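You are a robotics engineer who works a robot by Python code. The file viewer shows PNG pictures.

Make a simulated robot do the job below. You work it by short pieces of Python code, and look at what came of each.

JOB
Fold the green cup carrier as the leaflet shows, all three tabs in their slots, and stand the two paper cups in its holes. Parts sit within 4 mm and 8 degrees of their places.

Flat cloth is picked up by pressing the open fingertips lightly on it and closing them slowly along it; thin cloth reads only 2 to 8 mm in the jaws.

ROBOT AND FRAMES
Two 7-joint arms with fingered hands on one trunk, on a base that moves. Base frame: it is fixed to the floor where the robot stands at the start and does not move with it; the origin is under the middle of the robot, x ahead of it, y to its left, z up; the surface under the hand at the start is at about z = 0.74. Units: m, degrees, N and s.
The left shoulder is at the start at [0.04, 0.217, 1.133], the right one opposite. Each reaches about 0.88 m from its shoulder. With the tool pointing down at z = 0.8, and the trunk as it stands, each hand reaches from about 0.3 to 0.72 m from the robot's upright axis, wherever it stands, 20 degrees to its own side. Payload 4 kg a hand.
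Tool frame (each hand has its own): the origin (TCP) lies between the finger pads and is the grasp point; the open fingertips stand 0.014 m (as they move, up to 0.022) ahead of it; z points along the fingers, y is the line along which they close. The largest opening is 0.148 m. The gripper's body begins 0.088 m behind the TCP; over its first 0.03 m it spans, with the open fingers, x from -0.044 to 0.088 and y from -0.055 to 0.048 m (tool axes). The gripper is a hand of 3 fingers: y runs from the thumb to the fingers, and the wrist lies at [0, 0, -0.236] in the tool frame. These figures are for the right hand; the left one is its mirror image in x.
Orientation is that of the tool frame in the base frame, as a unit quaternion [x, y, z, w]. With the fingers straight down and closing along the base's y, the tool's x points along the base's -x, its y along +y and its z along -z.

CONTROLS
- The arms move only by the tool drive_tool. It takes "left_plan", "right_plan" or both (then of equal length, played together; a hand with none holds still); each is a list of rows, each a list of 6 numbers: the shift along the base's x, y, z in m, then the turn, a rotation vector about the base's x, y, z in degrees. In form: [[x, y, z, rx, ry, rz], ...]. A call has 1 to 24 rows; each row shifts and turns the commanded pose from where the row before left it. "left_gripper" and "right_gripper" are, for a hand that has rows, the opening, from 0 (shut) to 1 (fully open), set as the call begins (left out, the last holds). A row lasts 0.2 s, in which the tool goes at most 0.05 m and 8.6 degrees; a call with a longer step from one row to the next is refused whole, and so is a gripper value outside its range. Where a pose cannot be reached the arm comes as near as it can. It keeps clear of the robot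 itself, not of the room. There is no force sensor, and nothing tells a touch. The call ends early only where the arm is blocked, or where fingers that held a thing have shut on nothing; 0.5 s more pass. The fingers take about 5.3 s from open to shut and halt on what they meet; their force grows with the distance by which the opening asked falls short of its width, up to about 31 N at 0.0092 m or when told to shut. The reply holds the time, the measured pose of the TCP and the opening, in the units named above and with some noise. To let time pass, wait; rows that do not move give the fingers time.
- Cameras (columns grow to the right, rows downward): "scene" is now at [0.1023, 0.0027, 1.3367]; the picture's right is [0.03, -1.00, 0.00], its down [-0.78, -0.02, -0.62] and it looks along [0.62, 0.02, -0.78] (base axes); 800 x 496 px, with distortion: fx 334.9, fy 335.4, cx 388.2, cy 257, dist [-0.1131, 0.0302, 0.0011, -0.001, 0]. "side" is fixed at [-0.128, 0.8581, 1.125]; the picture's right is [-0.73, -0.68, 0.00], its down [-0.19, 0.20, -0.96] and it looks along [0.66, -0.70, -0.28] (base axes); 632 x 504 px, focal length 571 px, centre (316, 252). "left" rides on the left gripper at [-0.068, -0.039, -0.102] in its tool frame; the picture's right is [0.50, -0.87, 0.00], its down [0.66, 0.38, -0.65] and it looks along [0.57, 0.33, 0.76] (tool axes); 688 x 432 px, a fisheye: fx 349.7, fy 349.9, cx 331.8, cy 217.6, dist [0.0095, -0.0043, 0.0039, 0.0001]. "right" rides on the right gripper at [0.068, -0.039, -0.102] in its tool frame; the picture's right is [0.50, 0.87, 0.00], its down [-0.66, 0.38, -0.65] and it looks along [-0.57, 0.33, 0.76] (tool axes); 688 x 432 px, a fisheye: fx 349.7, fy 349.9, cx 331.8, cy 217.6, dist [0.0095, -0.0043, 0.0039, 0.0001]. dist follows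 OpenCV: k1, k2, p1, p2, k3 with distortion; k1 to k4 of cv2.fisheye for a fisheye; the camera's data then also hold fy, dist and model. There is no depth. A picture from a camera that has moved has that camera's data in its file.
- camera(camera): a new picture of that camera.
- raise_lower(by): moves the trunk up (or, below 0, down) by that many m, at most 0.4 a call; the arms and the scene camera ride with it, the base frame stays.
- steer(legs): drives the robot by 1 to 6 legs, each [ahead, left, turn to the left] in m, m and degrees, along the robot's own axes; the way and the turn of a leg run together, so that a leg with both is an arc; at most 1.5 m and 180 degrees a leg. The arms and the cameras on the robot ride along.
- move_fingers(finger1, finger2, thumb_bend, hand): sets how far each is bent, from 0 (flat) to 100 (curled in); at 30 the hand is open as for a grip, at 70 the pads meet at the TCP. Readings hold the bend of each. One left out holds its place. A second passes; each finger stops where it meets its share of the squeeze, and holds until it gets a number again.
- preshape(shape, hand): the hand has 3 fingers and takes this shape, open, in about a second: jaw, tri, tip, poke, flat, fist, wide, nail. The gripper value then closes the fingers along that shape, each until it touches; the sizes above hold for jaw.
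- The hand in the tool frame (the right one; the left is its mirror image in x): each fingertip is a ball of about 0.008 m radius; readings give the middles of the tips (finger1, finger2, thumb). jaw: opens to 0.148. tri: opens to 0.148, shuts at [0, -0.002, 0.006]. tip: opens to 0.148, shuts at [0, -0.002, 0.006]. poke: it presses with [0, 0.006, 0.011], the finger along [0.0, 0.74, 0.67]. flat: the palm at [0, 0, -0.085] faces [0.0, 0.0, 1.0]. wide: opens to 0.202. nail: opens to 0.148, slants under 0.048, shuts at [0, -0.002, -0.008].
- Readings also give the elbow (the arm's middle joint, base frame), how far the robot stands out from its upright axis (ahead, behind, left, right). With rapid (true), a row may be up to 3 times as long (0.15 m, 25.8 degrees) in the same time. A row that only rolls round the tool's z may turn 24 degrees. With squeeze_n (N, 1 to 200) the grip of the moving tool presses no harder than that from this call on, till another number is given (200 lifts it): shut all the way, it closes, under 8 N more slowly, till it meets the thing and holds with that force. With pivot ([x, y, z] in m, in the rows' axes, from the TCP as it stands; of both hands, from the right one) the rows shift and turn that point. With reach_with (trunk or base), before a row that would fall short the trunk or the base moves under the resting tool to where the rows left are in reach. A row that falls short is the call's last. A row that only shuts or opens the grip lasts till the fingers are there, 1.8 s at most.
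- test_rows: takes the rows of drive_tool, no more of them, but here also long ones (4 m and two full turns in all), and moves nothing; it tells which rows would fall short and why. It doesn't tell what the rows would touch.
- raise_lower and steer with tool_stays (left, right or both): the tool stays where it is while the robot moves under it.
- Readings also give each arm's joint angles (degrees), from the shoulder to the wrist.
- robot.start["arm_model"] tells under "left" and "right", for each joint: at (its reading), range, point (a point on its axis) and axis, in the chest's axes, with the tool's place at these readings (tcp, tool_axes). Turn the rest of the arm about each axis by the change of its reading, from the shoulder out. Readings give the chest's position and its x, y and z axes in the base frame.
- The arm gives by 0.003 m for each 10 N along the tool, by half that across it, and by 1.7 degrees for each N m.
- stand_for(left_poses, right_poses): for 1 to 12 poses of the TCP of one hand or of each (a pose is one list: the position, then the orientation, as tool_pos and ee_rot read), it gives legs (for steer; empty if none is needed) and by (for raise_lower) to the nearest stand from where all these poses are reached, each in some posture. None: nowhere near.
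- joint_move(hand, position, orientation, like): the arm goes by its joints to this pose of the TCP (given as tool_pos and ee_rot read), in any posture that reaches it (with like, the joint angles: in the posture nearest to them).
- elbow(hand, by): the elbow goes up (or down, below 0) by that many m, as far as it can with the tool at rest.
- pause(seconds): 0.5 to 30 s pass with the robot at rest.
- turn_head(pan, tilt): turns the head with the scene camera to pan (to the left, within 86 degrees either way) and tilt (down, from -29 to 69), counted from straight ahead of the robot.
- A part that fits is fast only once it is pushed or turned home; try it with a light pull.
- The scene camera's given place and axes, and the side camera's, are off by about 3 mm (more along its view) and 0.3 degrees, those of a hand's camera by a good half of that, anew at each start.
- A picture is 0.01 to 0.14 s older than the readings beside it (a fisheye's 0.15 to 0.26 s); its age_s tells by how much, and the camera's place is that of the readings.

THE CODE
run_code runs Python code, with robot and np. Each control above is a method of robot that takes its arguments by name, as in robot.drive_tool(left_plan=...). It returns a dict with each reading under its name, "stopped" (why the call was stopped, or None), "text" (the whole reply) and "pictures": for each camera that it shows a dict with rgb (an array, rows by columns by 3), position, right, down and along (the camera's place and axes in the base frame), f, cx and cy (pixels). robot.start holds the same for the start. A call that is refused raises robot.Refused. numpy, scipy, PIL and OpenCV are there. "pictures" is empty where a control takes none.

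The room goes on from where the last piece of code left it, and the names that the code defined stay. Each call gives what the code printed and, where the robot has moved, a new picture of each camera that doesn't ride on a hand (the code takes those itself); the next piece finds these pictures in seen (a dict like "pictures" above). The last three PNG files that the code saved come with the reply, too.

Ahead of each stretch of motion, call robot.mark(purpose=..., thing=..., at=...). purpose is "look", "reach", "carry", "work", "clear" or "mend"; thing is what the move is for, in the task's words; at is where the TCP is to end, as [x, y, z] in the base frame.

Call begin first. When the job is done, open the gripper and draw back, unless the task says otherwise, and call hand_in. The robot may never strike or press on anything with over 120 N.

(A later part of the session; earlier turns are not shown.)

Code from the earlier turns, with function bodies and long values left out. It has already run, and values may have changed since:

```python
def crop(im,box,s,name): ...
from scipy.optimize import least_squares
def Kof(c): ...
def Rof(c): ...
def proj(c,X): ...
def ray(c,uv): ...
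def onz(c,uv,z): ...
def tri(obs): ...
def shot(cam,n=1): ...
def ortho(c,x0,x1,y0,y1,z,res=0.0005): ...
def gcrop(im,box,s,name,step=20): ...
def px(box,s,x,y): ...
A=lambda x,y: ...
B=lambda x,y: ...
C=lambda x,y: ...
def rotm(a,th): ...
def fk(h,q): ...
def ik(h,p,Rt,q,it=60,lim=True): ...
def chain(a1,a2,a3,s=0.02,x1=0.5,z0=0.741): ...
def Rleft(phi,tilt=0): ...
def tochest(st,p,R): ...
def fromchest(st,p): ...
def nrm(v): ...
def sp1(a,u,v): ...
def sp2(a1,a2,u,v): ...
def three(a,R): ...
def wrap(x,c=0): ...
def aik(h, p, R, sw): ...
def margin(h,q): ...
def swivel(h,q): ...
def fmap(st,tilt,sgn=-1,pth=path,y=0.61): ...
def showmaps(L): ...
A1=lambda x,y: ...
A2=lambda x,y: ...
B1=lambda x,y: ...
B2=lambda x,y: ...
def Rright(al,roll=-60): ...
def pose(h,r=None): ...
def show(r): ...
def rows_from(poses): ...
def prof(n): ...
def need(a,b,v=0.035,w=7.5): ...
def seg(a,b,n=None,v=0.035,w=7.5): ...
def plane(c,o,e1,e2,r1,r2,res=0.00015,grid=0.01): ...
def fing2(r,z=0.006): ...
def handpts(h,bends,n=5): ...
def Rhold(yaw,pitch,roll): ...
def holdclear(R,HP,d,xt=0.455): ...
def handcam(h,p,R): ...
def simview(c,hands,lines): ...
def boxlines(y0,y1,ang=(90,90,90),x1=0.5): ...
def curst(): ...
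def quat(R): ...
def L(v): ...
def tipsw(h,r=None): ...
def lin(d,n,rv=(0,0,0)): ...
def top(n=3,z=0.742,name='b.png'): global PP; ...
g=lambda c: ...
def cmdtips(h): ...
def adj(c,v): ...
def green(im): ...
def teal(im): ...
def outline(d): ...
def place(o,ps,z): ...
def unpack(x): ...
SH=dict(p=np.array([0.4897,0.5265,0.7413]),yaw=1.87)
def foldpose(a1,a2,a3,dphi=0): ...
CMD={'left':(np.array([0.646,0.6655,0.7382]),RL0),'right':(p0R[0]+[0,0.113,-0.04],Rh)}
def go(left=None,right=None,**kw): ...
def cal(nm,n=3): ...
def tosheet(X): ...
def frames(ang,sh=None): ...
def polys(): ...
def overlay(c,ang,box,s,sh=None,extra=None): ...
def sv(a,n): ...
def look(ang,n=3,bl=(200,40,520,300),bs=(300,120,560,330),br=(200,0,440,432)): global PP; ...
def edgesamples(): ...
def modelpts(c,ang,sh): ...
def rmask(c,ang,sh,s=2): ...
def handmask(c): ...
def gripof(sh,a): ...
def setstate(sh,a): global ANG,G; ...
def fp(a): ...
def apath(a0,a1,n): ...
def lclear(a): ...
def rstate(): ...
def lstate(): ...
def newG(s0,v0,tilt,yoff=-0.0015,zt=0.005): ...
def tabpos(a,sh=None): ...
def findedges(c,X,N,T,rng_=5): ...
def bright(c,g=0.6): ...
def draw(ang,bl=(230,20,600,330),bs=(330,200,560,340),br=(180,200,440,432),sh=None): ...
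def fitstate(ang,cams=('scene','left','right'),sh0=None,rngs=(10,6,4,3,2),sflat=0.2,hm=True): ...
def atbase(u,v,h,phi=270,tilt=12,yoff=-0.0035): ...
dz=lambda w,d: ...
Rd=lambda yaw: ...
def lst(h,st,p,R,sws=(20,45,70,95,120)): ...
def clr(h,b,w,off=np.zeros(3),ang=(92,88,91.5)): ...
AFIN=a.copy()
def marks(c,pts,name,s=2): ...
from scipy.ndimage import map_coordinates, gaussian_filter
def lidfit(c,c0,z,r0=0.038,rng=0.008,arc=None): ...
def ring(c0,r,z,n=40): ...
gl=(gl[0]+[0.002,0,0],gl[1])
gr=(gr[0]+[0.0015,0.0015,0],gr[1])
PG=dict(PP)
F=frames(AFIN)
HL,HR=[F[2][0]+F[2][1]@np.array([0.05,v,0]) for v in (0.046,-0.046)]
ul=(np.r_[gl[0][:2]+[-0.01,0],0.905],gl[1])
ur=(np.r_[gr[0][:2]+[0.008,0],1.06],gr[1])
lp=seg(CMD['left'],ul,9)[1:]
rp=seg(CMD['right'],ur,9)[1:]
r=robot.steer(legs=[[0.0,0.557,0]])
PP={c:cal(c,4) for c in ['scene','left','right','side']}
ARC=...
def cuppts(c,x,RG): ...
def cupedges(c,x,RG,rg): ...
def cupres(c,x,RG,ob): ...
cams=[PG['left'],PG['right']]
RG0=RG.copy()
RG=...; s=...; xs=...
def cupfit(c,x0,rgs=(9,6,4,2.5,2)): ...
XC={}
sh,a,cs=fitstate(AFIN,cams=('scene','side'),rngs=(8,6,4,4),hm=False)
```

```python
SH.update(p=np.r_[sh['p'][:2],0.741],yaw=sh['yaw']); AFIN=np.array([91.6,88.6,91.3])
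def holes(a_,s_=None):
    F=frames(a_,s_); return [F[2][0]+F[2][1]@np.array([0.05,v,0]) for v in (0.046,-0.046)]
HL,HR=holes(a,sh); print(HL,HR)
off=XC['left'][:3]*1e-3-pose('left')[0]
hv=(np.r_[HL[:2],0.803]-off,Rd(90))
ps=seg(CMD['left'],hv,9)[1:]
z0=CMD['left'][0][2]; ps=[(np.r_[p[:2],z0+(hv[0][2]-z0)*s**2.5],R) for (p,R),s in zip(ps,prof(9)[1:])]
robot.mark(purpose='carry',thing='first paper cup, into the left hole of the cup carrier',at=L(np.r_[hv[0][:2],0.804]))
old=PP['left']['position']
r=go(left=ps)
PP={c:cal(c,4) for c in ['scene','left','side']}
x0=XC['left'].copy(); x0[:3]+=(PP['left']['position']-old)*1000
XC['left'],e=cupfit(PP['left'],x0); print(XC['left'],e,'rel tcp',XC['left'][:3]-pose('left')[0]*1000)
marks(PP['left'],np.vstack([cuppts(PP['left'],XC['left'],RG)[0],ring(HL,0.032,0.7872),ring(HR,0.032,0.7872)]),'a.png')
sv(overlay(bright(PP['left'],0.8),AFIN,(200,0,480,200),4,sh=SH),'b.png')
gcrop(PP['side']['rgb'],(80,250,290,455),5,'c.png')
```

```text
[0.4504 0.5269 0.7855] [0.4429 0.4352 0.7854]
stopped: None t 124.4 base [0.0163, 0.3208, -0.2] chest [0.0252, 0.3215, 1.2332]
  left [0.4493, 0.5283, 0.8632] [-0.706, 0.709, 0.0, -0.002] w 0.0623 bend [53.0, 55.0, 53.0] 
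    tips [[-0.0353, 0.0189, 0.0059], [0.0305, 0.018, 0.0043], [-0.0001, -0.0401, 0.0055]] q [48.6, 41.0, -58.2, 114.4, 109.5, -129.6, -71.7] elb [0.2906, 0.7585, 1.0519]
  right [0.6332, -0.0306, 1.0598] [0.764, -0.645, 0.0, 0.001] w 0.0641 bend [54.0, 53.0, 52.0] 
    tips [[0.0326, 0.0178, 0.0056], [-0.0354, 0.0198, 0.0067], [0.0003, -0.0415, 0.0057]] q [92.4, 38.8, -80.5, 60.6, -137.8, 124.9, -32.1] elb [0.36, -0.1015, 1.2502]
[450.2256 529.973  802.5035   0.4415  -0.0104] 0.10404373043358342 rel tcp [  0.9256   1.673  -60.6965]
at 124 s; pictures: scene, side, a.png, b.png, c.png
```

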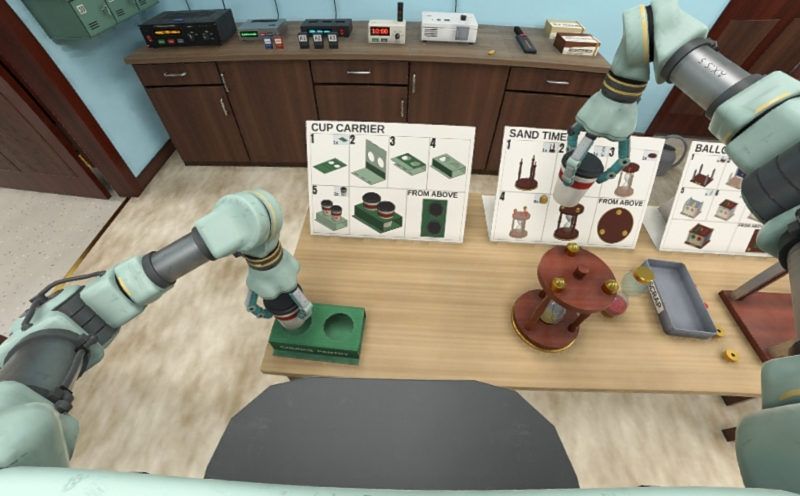

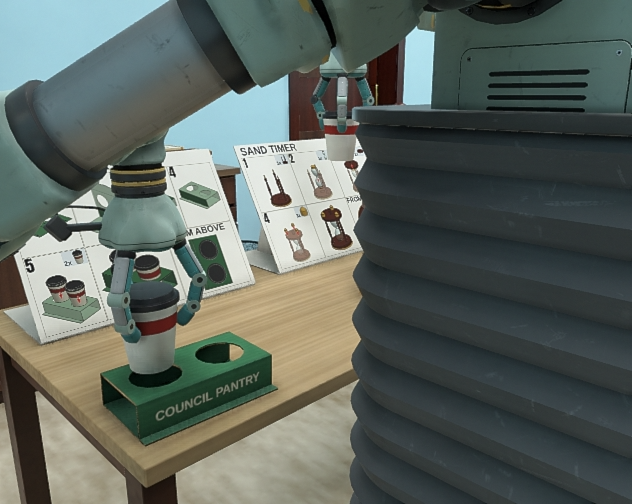

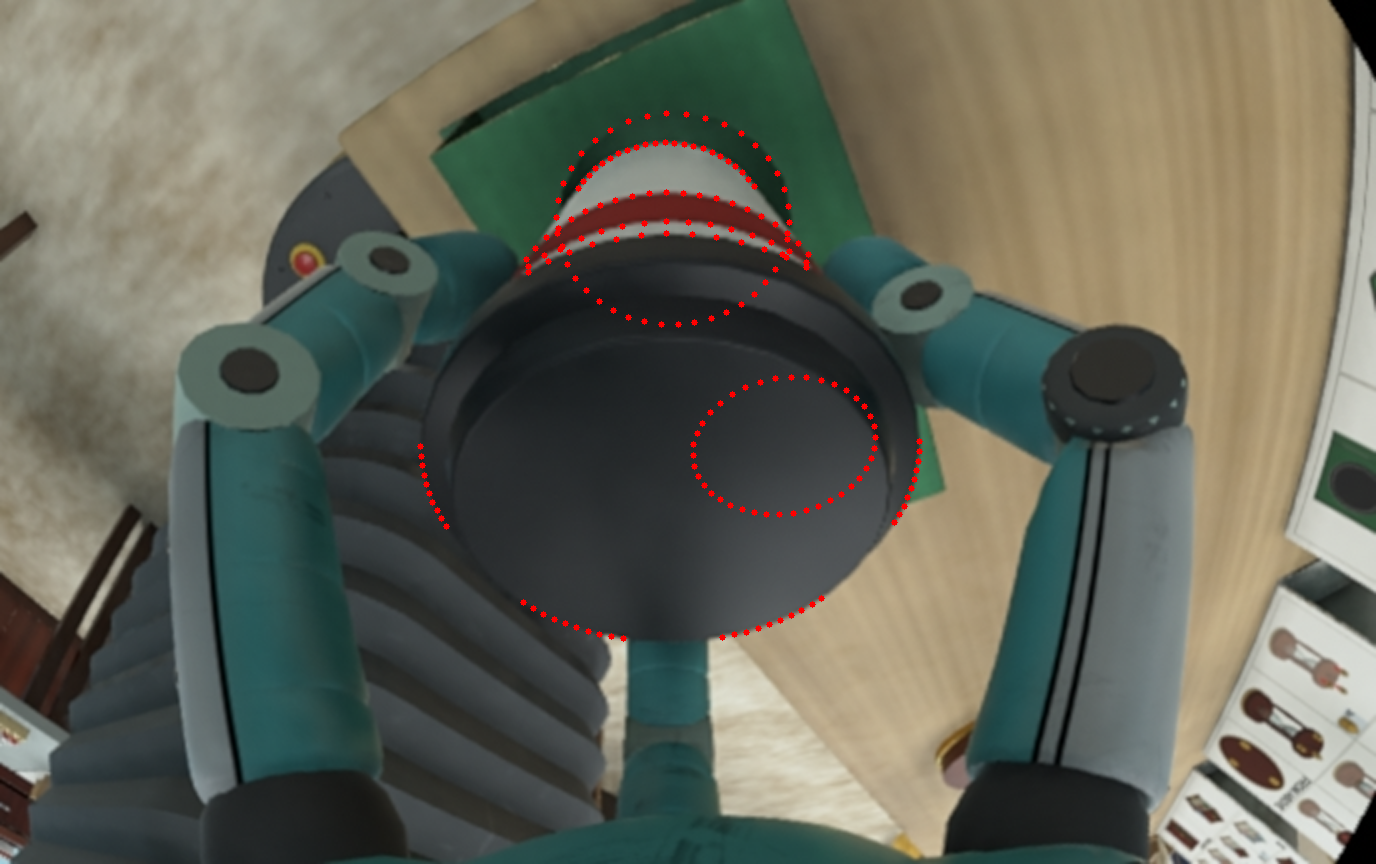

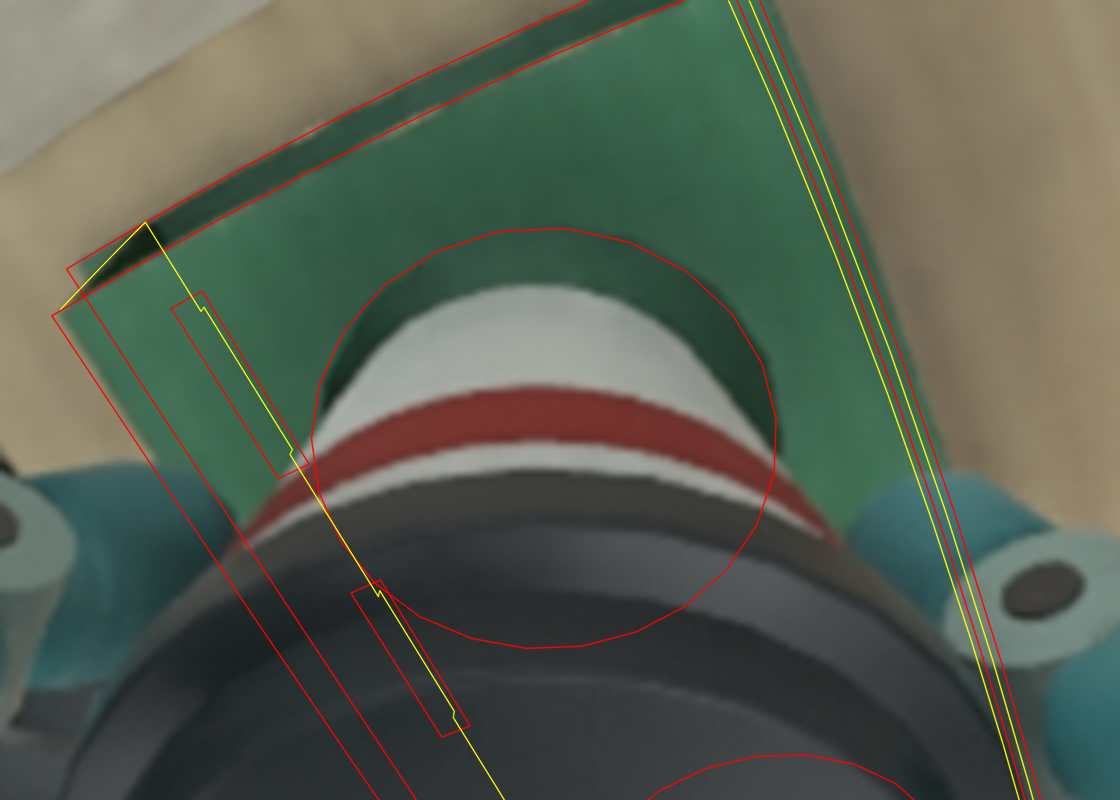

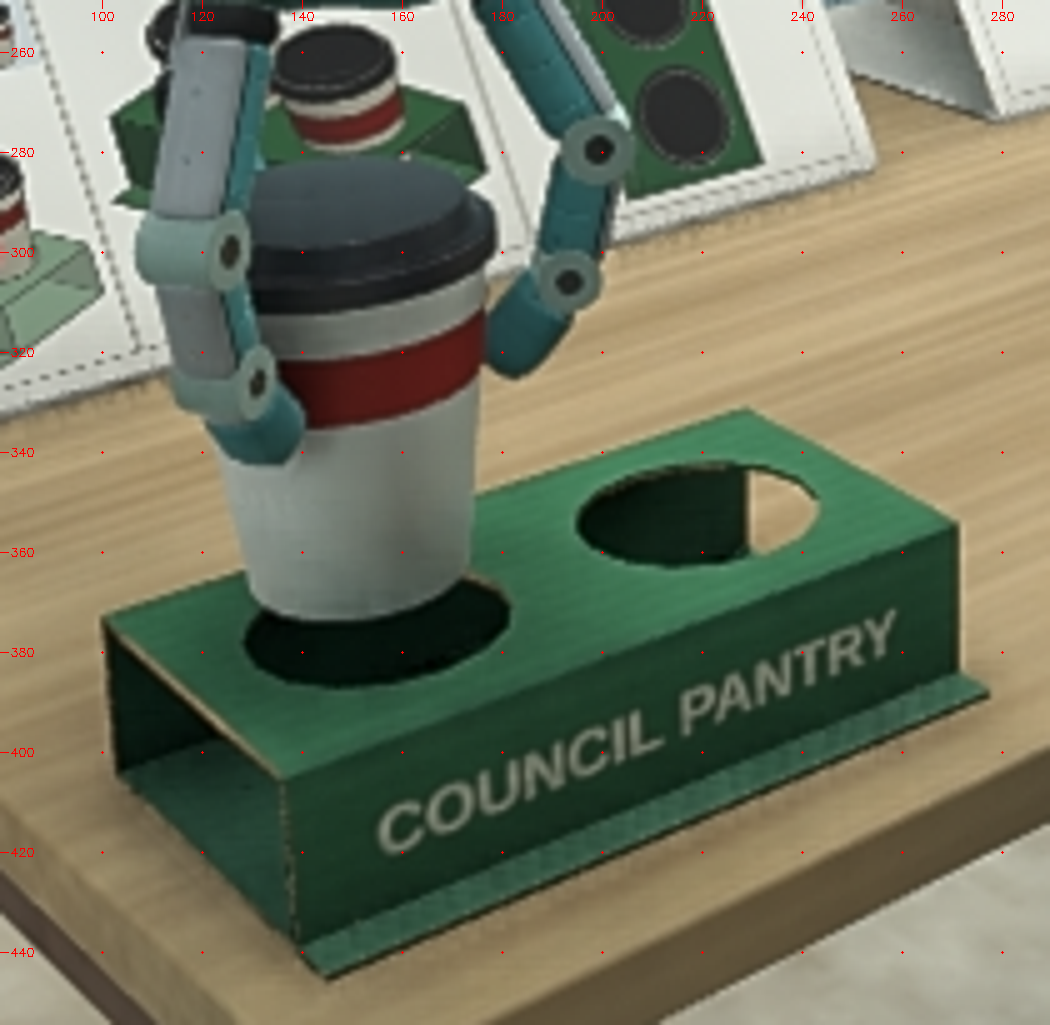

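```python
def holefit(c,c0,arcs=np.arange(-80,81,4)):
    g=gaussian_filter(c['rgb'].astype(float)[...,1],0.6); x=np.array(c0[:2],float); d=c['position'][:2]-x; t0=np.arctan2(d[1],d[0])
    for rng in (0.004,0.0025):
        pts=[]
        for t in t0+np.radians(arcs):
            rr=np.linspace(0.032-rng,0.032+rng,61); X=np.c_[x[0]+rr*np.cos(t),x[1]+rr*np.sin(t),np.full(61,0.7872)]; uv=proj(c,X)
            pts.append(X[np.gradient(map_coordinates(g,[uv[:,1],uv[:,0]],order=3)).argmax(),:2])
        pts=np.array(pts); s=least_squares(lambda x:(np.linalg.norm(pts-x,axis=1)-0.032)*1000,x,loss='cauchy',f_scale=0.3); x=s.x
    return x,np.median(np.abs(s.fun))
hc,e=holefit(PP['left'],HL); xc=XC['left']; mid=xc[:2]*1e-3+np.radians(xc[3:5])*0.044
d=hc-mid; print(hc,e,d); assert np.linalg.norm(d)<0.006
p0,R0=CMD['left']; drop=xc[2]*1e-3-0.7422; print(drop)
ps=[(p0+np.r_[d*k,-drop*s],R0) for k,s in ((0.7,0.07),(1,0.22),(1,0.42),(1,0.62),(1,0.8),(1,0.93),(1,1.0))]
old=PP['left']['position']
r=go(left=ps)
PP={c:cal(c,4) for c in ['scene','left','side']}
x0=XC['left'].copy(); x0[:3]+=(PP['left']['position']-old)*1000
XC['left'],e=cupfit(PP['left'],x0); print(XC['left'],e,'rel tcp',XC['left'][:3]-pose('left')[0]*1000,'cmd',CMD['left'][0])
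sv(overlay(bright(PP['left'],0.8),AFIN,(160,0,520,240),3,sh=SH),'b.png')
gcrop(PP['side']['rgb'],(80,280,290,455),5,'c.png')
```

```text
[0.4509 0.5268] 0.20596910953306347 [ 0.0004 -0.0032]
0.060303458307158664
stopped: None t 126.3 base [0.0163, 0.3208, -0.2] chest [0.0248, 0.3214, 1.233]
  left [0.4495, 0.5253, 0.8034] [-0.707, 0.708, -0.002, 0.0] w 0.062 bend [53.0, 55.0, 53.0] 
    tips [[-0.0341, 0.0202, 0.0061], [0.0307, 0.0185, 0.0055], [0.0004, -0.0392, 0.0059]] q [39.1, 37.2, -54.1, 108.9, 97.0, -125.3, -80.7] elb [0.2669, 0.7399, 1.006]
  right [0.6329, -0.0307, 1.06] [0.764, -0.645, 0.0, 0.001] w 0.0641 bend [54.0, 53.0, 52.0] 
    tips [[0.0326, 0.0178, 0.0056], [-0.0354, 0.0198, 0.0067], [0.0003, -0.0415, 0.0057]] q [92.4, 38.8, -80.6, 60.6, -137.7, 124.9, -32.1] elb [0.36, -0.1015, 1.2502]
[450.6352 525.6811 741.7059   0.1297  -0.2223] 0.25958820328100685 rel tcp [  1.1352   0.3811 -61.6941] cmd [0.4495 0.5225 0.8042]
at 126 s; pictures: scene, side, b.png, c.png
```

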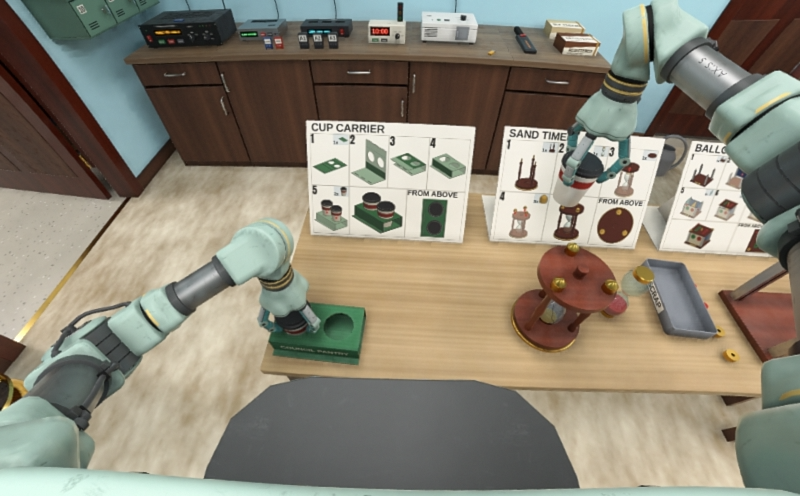

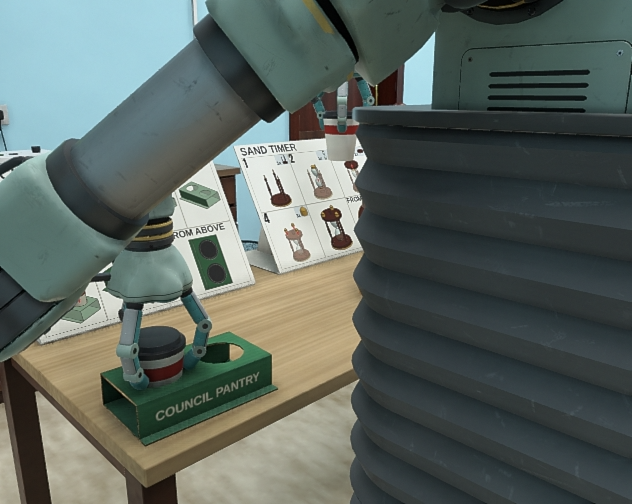

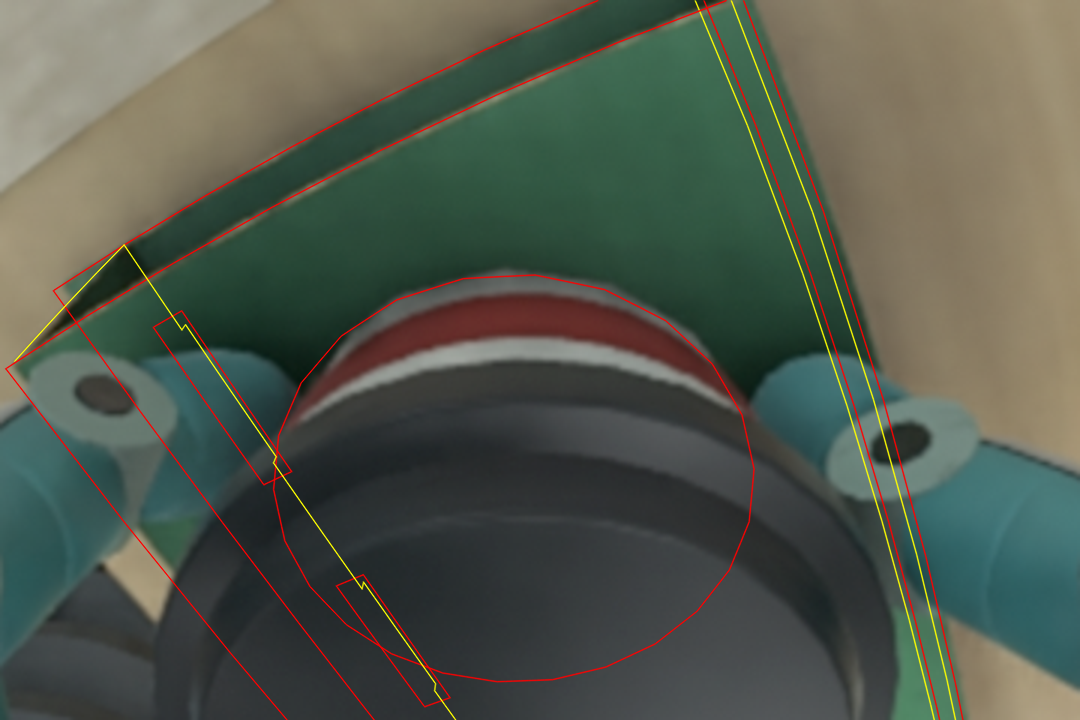

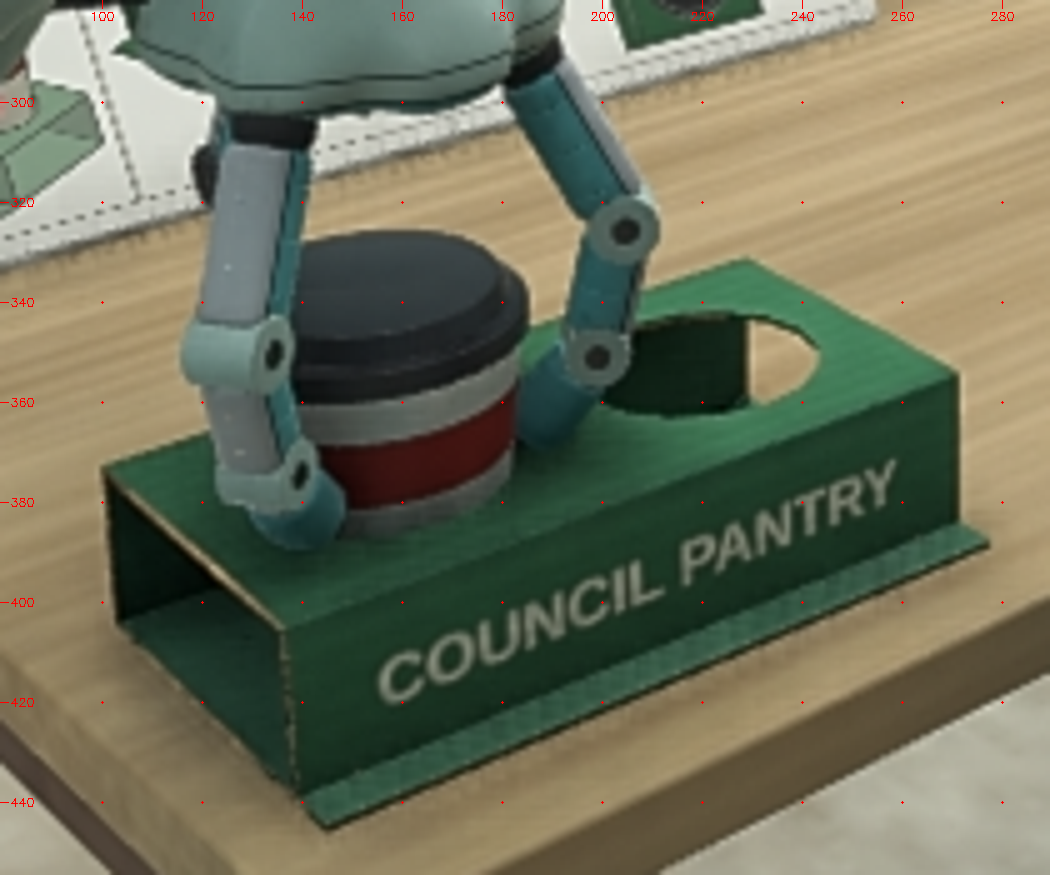

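```python
pk=np.array([0.47,0.66,0.99])
robot.mark(purpose='clear',thing='first paper cup',at=L(pk))
r=go(left=[CMD['left']],left_gripper=0.68)
assert r['left_gripper_width']>0.093
from scipy.interpolate import PchipInterpolator
offR=np.array([-0.0011,0.0005,-0.0729])
hv=(np.r_[HR[:2],0.803]-offR,Rd(115)); n=15; ss=prof(n)[1:]
rp=seg(CMD['right'],hv,n)[1:]; z0=CMD['right'][0][2]
rp=[(np.r_[p[:2],z0+(hv[0][2]-z0)*s**2.3],R) for (p,R),s in zip(rp,ss)]
p0,R0=CMD['left']
lp=[(p0+(pk-p0)*[k,k,s],R0) for k,s in ((0,0.06),(0,0.19),(0,0.36),(0.03,0.54),(0.14,0.7),(0.33,0.83),(0.56,0.92),(0.78,0.97),(0.93,0.995),(1,1))]
lp+=[lp[-1]]*(n-len(lp))
mx=max(np.linalg.norm(x[:3]) for x in rows_from([CMD['right']]+rp)); print(mx)
if mx>0.0495:
    n=17; ss=prof(n)[1:]; rp=[(np.r_[p[:2],z0+(hv[0][2]-z0)*s**2.3],R) for (p,R),s in zip(seg(CMD['right'],hv,n)[1:],ss)]; lp+=[lp[-1]]*2
robot.mark(purpose='carry',thing='second paper cup, into the right hole of the cup carrier',at=L(np.r_[hv[0][:2],0.815]))
oldc=cal('right',2); x0=XC['right'].copy(); x0,e=cupfit(oldc,x0)
r=go(left=lp,right=rp)
PP={c:cal(c,4) for c in ['scene','right','side']}
x0[:3]=(pose('right')[0]+offR)*1000
XC['right'],e=cupfit(PP['right'],x0); print(XC['right'],e,'rel tcp',XC['right'][:3]-pose('right')[0]*1000)
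print(holefit(PP['right'],HR),HR)
marks(PP['right'],np.vstack([cuppts(PP['right'],XC['right'],RG)[0],ring(HR,0.032,0.7872)]),'a.png')
sv(overlay(bright(PP['right'],0.8),AFIN,(180,0,460,200),4,sh=SH),'b.png')
gcrop(PP['side']['rgb'],(80,250,290,455),5,'c.png')
```

```text
stopped: None t 127.7 base [0.0163, 0.3208, -0.2] chest [0.0249, 0.3213, 1.233]
  left [0.4496, 0.525, 0.803] [-0.707, 0.708, -0.001, 0.001] w 0.0979 bend [43.0, 43.0, 44.0] 
    tips [[-0.0508, 0.0287, 0.0063], [0.0497, 0.0283, 0.0065], [-0.0001, -0.0576, 0.0065]] q [39.1, 37.2, -54.2, 108.8, 96.9, -125.3, -80.7] elb [0.2669, 0.7399, 1.006]
  right [0.6331, -0.0308, 1.0598] [0.764, -0.645, 0.0, 0.001] w 0.064 bend [54.0, 52.0, 52.0] 
    tips [[0.0319, 0.0194, 0.0062], [-0.0354, 0.0198, 0.0067], [0.0003, -0.0415, 0.0057]] q [92.4, 38.8, -80.6, 60.5, -137.7, 124.9, -32.1] elb [0.3612, -0.097, 1.2543]
0.04600215350366294
stopped: None t 132.3 base [0.0163, 0.3208, -0.2] chest [0.0243, 0.3266, 1.2328]
  left [0.4694, 0.6621, 0.9893] [-0.707, 0.708, -0.002, 0.0] w 0.0981 bend [43.0, 43.0, 44.0] 
    tips [[-0.0508, 0.0287, 0.0063], [0.0497, 0.0283, 0.0065], [-0.0001, -0.0576, 0.0065]] q [62.9, 58.2, -53.3, 110.9, 131.7, -135.7, -82.3] elb [0.2617, 0.8346, 1.1518]
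  right [0.4425, 0.4361, 0.874] [0.844, -0.536, -0.001, 0.002] w 0.064 bend [54.0, 52.0, 52.0] 
    tips [[0.0319, 0.0194, 0.0062], [-0.0354, 0.0198, 0.0067], [0.0003, -0.0415, 0.0057]] q [72.5, -3.7, -90.2, 85.4, -142.6, 108.9, 28.8] elb [0.4037, 0.1614, 1.1237]
[440.9802 439.4459 802.702   -0.2267   0.0873] 0.10444304944579719 rel tcp [ -1.5198   3.3459 -71.298 ]
(array([0.4414, 0.4366]), np.float64(0.15870758800316798)) [0.4429 0.4352 0.7854]
at 132 s; pictures: scene, side, a.png, b.png, c.png
```

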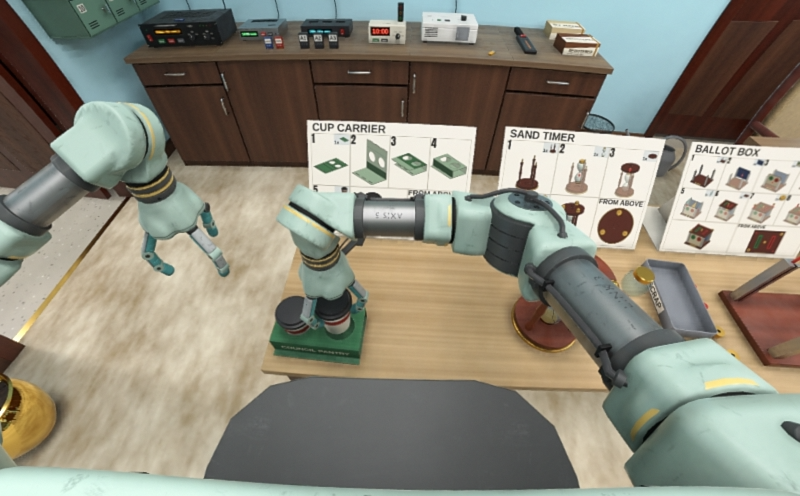

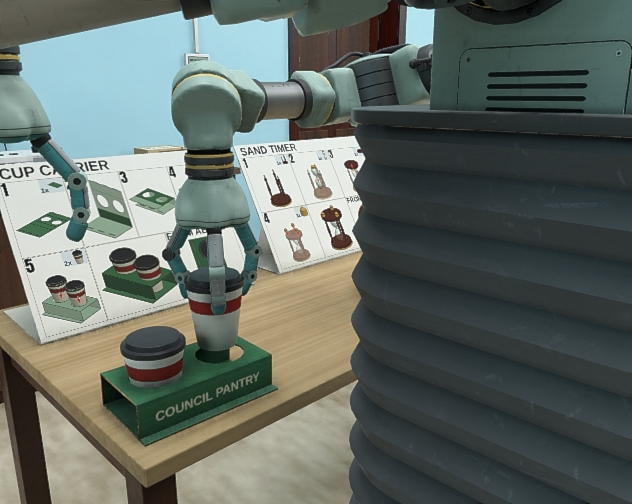

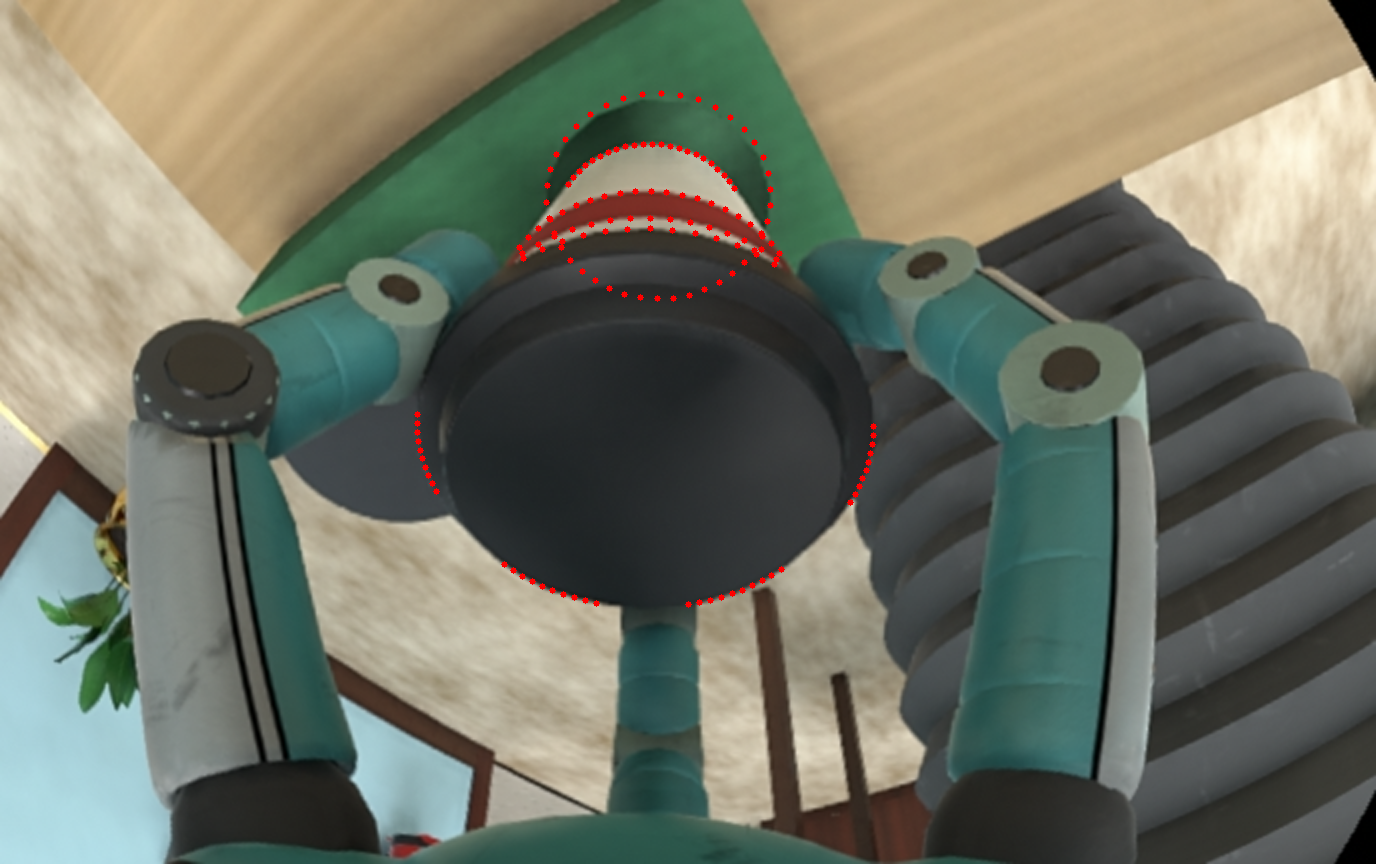

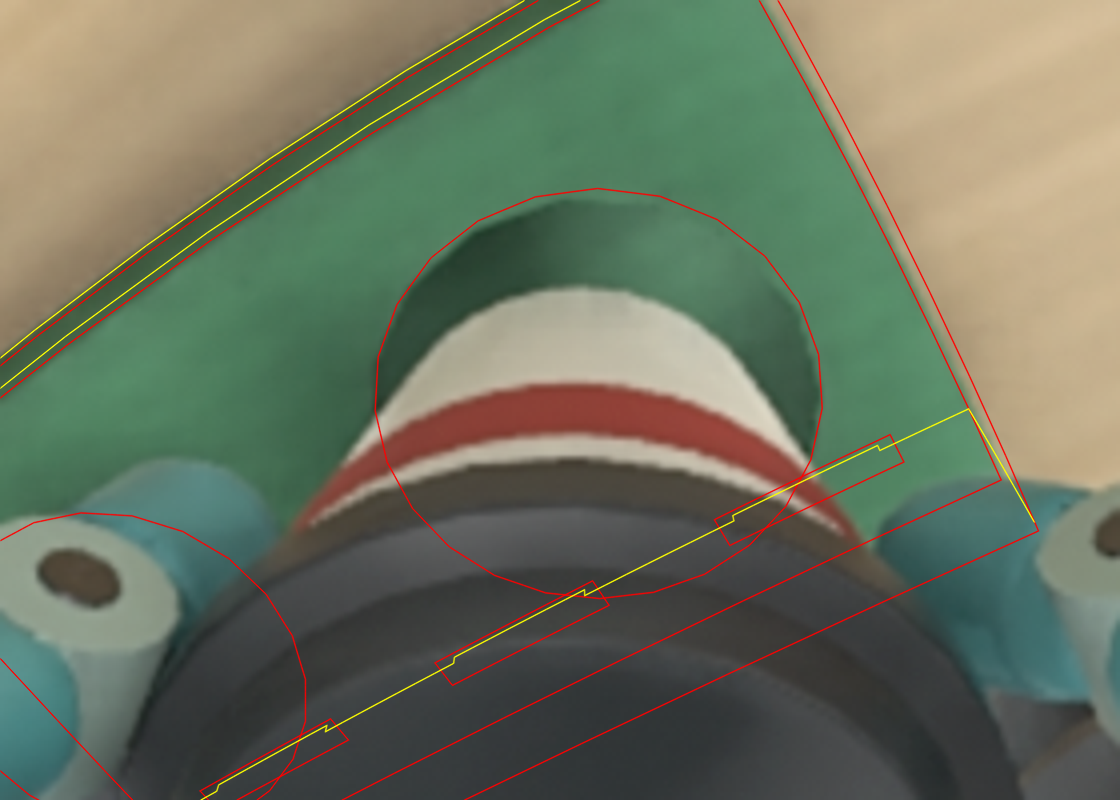

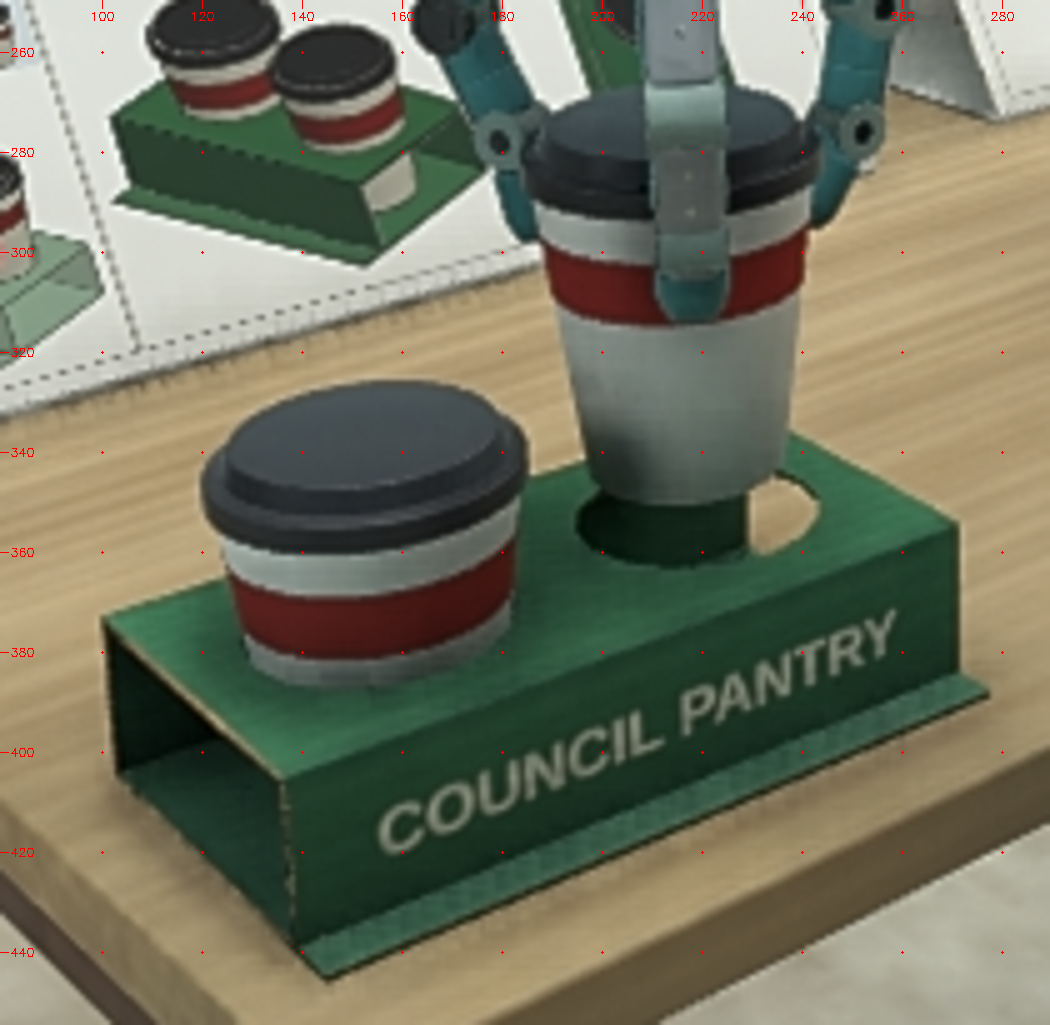

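```python
hc,e=holefit(PP['right'],HR); xc=XC['right']; mid=xc[:2]*1e-3+np.radians(xc[3:5])*0.044
d=hc-mid; print(hc,e,d); assert np.linalg.norm(d)<0.006
p0,R0=CMD['right']; drop=xc[2]*1e-3-0.7424; print(drop)
ps=[(p0+np.r_[d*k,-drop*s],R0) for k,s in ((0.7,0.07),(1,0.22),(1,0.42),(1,0.62),(1,0.8),(1,0.93),(1,1.0))]
old=PP['right']['position']
r=go(right=ps)
PP={c:cal(c,4) for c in ['scene','right','side','left']}
x0=XC['right'].copy(); x0[:3]+=(PP['right']['position']-old)*1000
XC['right'],e=cupfit(PP['right'],x0); print(XC['right'],e,'rel tcp',XC['right'][:3]-pose('right')[0]*1000,'cmd',CMD['right'][0])
sv(overlay(bright(PP['right'],0.8),AFIN,(160,0,520,240),3,sh=SH),'b.png')
gcrop(PP['side']['rgb'],(80,270,290,455),5,'c.png')
marks(bright(PP['left'],0.7),[[0,0,5]],'a.png')
```

```text
[0.4414 0.4366] 0.15870758800316798 [ 0.0006 -0.0029]
0.06030199894814148
stopped: None t 134.2 base [0.0163, 0.3208, -0.2] chest [0.0243, 0.3267, 1.2327]
  left [0.4696, 0.6619, 0.9891] [-0.707, 0.708, -0.002, 0.0] w 0.0981 bend [43.0, 43.0, 44.0] 
    tips [[-0.0508, 0.0287, 0.0063], [0.0497, 0.0283, 0.0065], [-0.0001, -0.0576, 0.0065]] q [62.9, 58.2, -53.4, 110.8, 131.8, -135.7, -82.3] elb [0.2617, 0.8346, 1.1518]
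  right [0.4432, 0.4342, 0.8156] [0.844, -0.537, 0.004, 0.001] w 0.064 bend [54.0, 52.0, 52.0] 
    tips [[0.0319, 0.0194, 0.0062], [-0.035, 0.0219, 0.0067], [0.0003, -0.0415, 0.0057]] q [68.3, -4.2, -95.2, 80.7, -142.4, 100.5, 30.8] elb [0.3942, 0.1604, 1.0954]
[441.8596 437.88   743.9875  -0.6803  -0.5349] 0.30342262437071754 rel tcp [ -1.3404   3.68   -71.6125] cmd [0.4446 0.4318 0.8156]
at 134 s; pictures: scene, side, b.png, c.png, a.png
```

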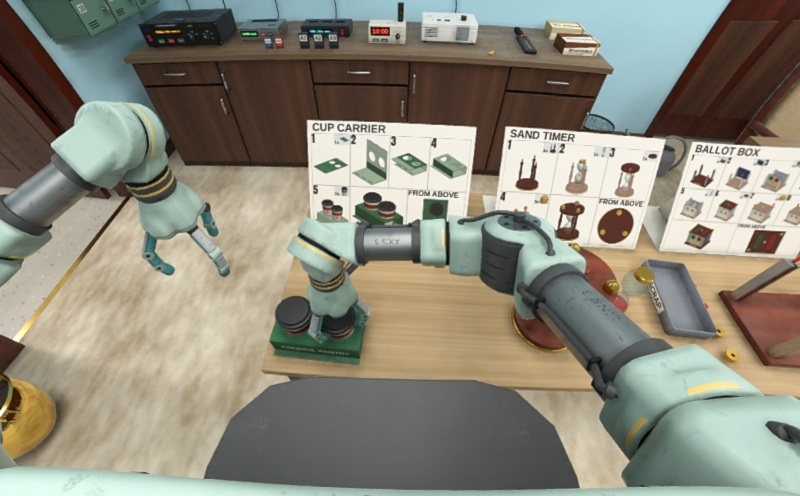

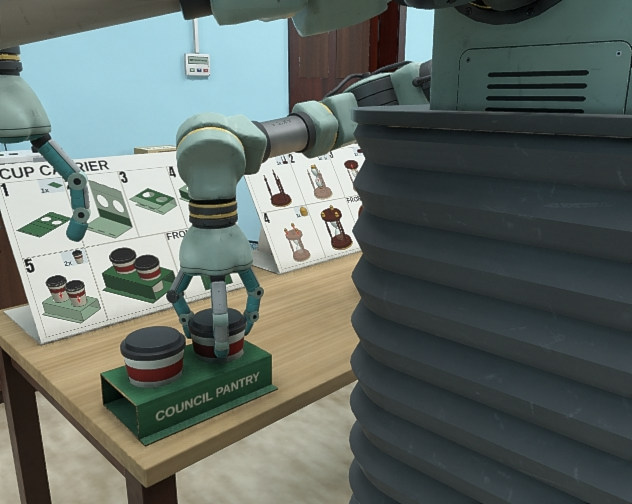

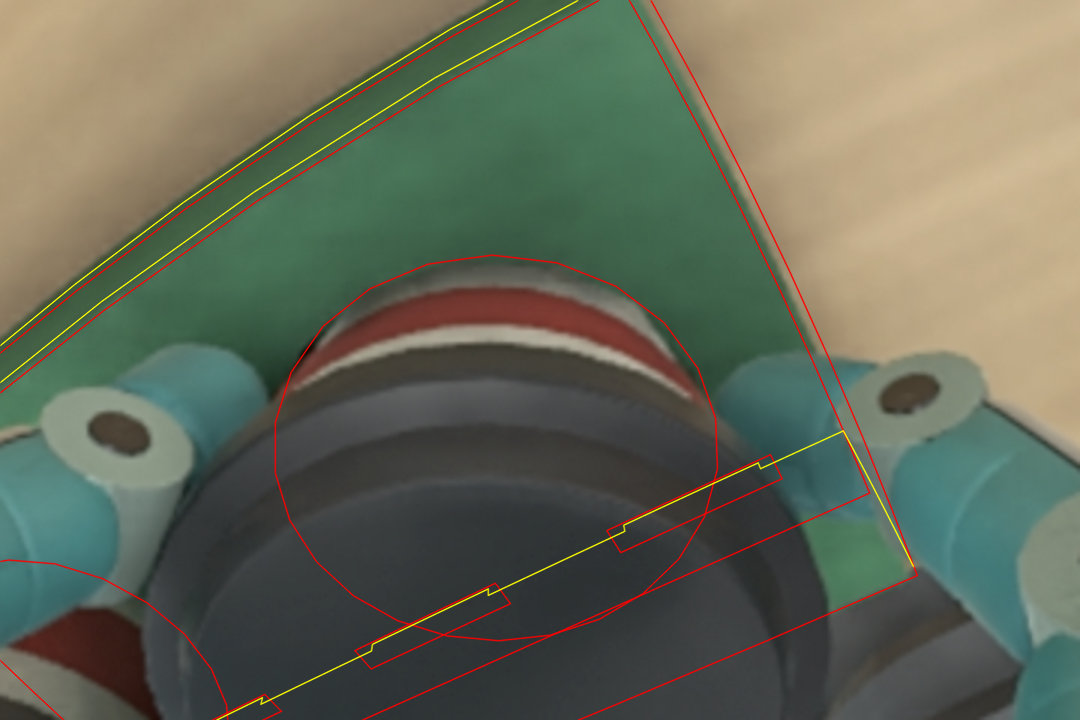

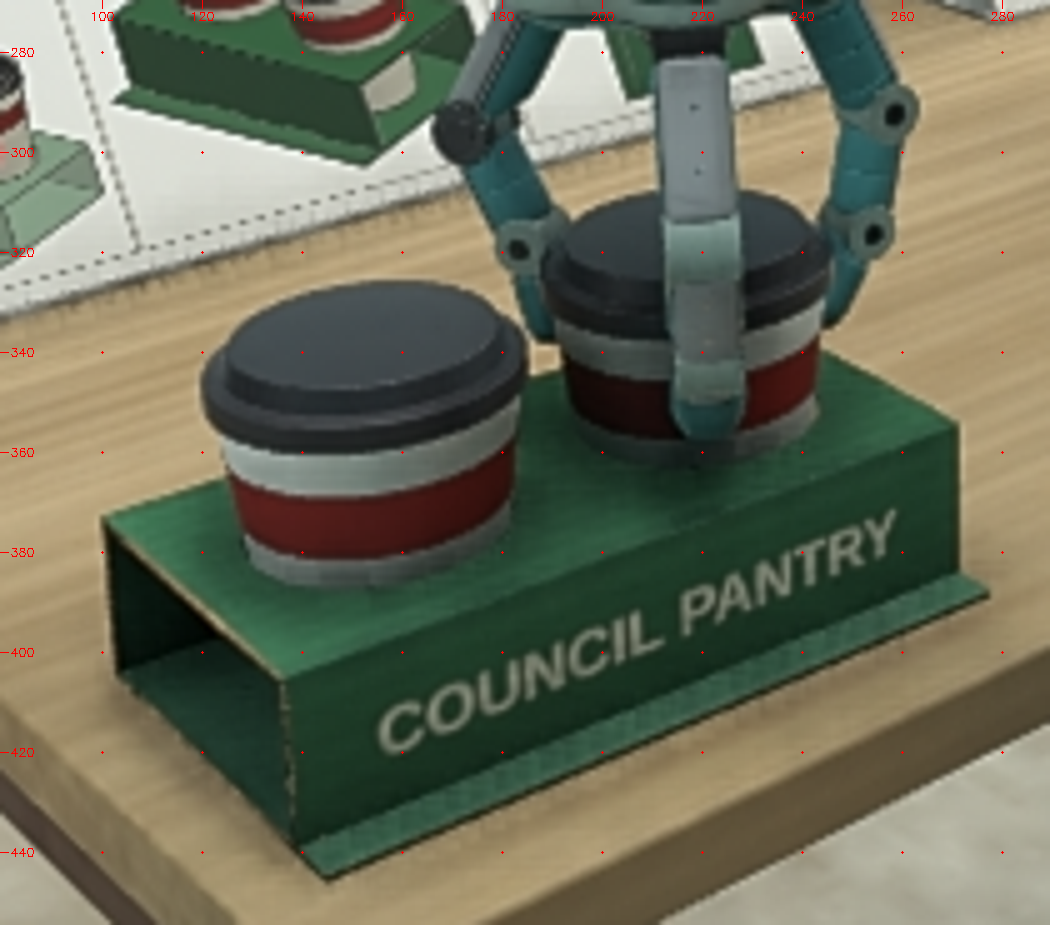

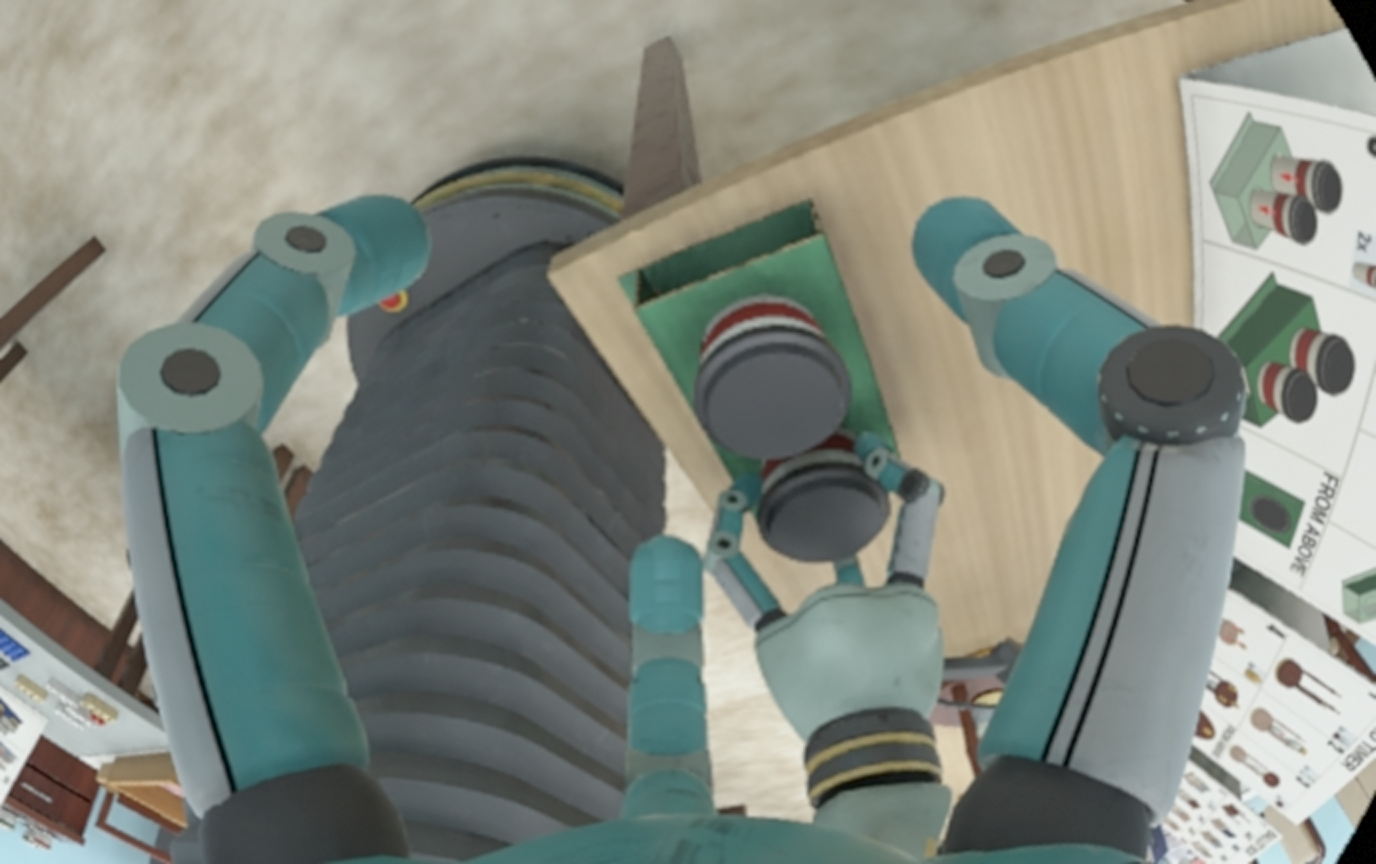

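```python
pk=np.array([0.45,0.27,1.0])
r=go(right=[dz(CMD['right'],-0.0013)])
robot.mark(purpose='clear',thing='second paper cup',at=L(pk))
r=go(right=[CMD['right']],right_gripper=0.68)
assert r['right_gripper_width']>0.093
p0,R0=CMD['right']
rp=[(p0+(pk-p0)*[k,k,s],R0) for k,s in ((0,0.06),(0,0.19),(0,0.36),(0.03,0.54),(0.14,0.7),(0.33,0.83),(0.56,0.92),(0.78,0.97),(0.93,0.995),(1,1))]
r=go(right=rp)
PP={c:cal(c,6) for c in ['scene','right','side','left']}
gcrop(bright(PP['side'],0.75)['rgb'],(85,295,290,455),6,'c.png')
gcrop(bright(PP['left'],0.7)['rgb'],(290,85,470,300),5,'a.png')
gcrop(bright(PP['right'],0.7)['rgb'],(150,60,400,310),4,'b.png')
```

```text
stopped: None t 134.7 base [0.0163, 0.3208, -0.2] chest [0.0243, 0.3266, 1.2327]
  left [0.4695, 0.6618, 0.9893] [-0.707, 0.708, -0.002, 0.0] w 0.0981 bend [43.0, 43.0, 44.0] 
    tips [[-0.0508, 0.0287, 0.0063], [0.0497, 0.0283, 0.0065], [-0.0001, -0.0576, 0.0065]] q [62.9, 58.2, -53.4, 110.8, 131.8, -135.7, -82.3] elb [0.2617, 0.8346, 1.1518]
  right [0.4427, 0.4368, 0.8142] [0.844, -0.537, 0.002, 0.001] w 0.064 bend [54.0, 52.0, 52.0] 
    tips [[0.0319, 0.0194, 0.0062], [-0.0349, 0.0205, 0.0056], [0.0003, -0.0415, 0.0057]] q [68.2, -4.2, -95.2, 80.5, -142.5, 100.4, 30.7] elb [0.3913, 0.1597, 1.0959]
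stopped: None t 136.1 base [0.0163, 0.3208, -0.2] chest [0.0241, 0.3266, 1.2327]
  left [0.4695, 0.6618, 0.9892] [-0.707, 0.708, -0.002, 0.0] w 0.0981 bend [43.0, 43.0, 44.0] 
    tips [[-0.0508, 0.0287, 0.0063], [0.0497, 0.0283, 0.0065], [-0.0001, -0.0576, 0.0065]] q [62.9, 58.1, -53.4, 110.8, 131.7, -135.7, -82.3] elb [0.2617, 0.8346, 1.1518]
  right [0.4432, 0.4343, 0.8138] [0.844, -0.537, 0.002, 0.001] w 0.0983 bend [43.0, 43.0, 44.0] 
    tips [[0.0501, 0.0291, 0.0064], [-0.05, 0.0286, 0.0062], [-0.0001, -0.0587, 0.006]] q [68.1, -4.2, -95.2, 80.4, -142.5, 100.3, 30.7] elb [0.3913, 0.1597, 1.0959]
stopped: None t 138.6 base [0.0163, 0.3208, -0.2] chest [0.0249, 0.3232, 1.2319]
  left [0.4695, 0.6617, 0.9893] [-0.707, 0.708, -0.002, 0.0] w 0.0981 bend [43.0, 43.0, 44.0] 
    tips [[-0.0508, 0.0287, 0.0063], [0.0497, 0.0283, 0.0065], [-0.0001, -0.0576, 0.0065]] q [62.9, 58.3, -53.3, 110.7, 131.9, -135.8, -82.5] elb [0.2587, 0.835, 1.149]
  right [0.4485, 0.2722, 0.9999] [0.844, -0.537, 0.002, 0.0] w 0.0984 bend [43.0, 43.0, 44.0] 
    tips [[0.0501, 0.0291, 0.0064], [-0.05, 0.0286, 0.0062], [-0.0001, -0.0587, 0.006]] q [87.7, 21.9, -85.9, 111.3, -129.5, 115.1, 25.8] elb [0.4073, -0.0002, 1.222]
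at 139 s; pictures: scene, side, c.png, a.png, b.png
```

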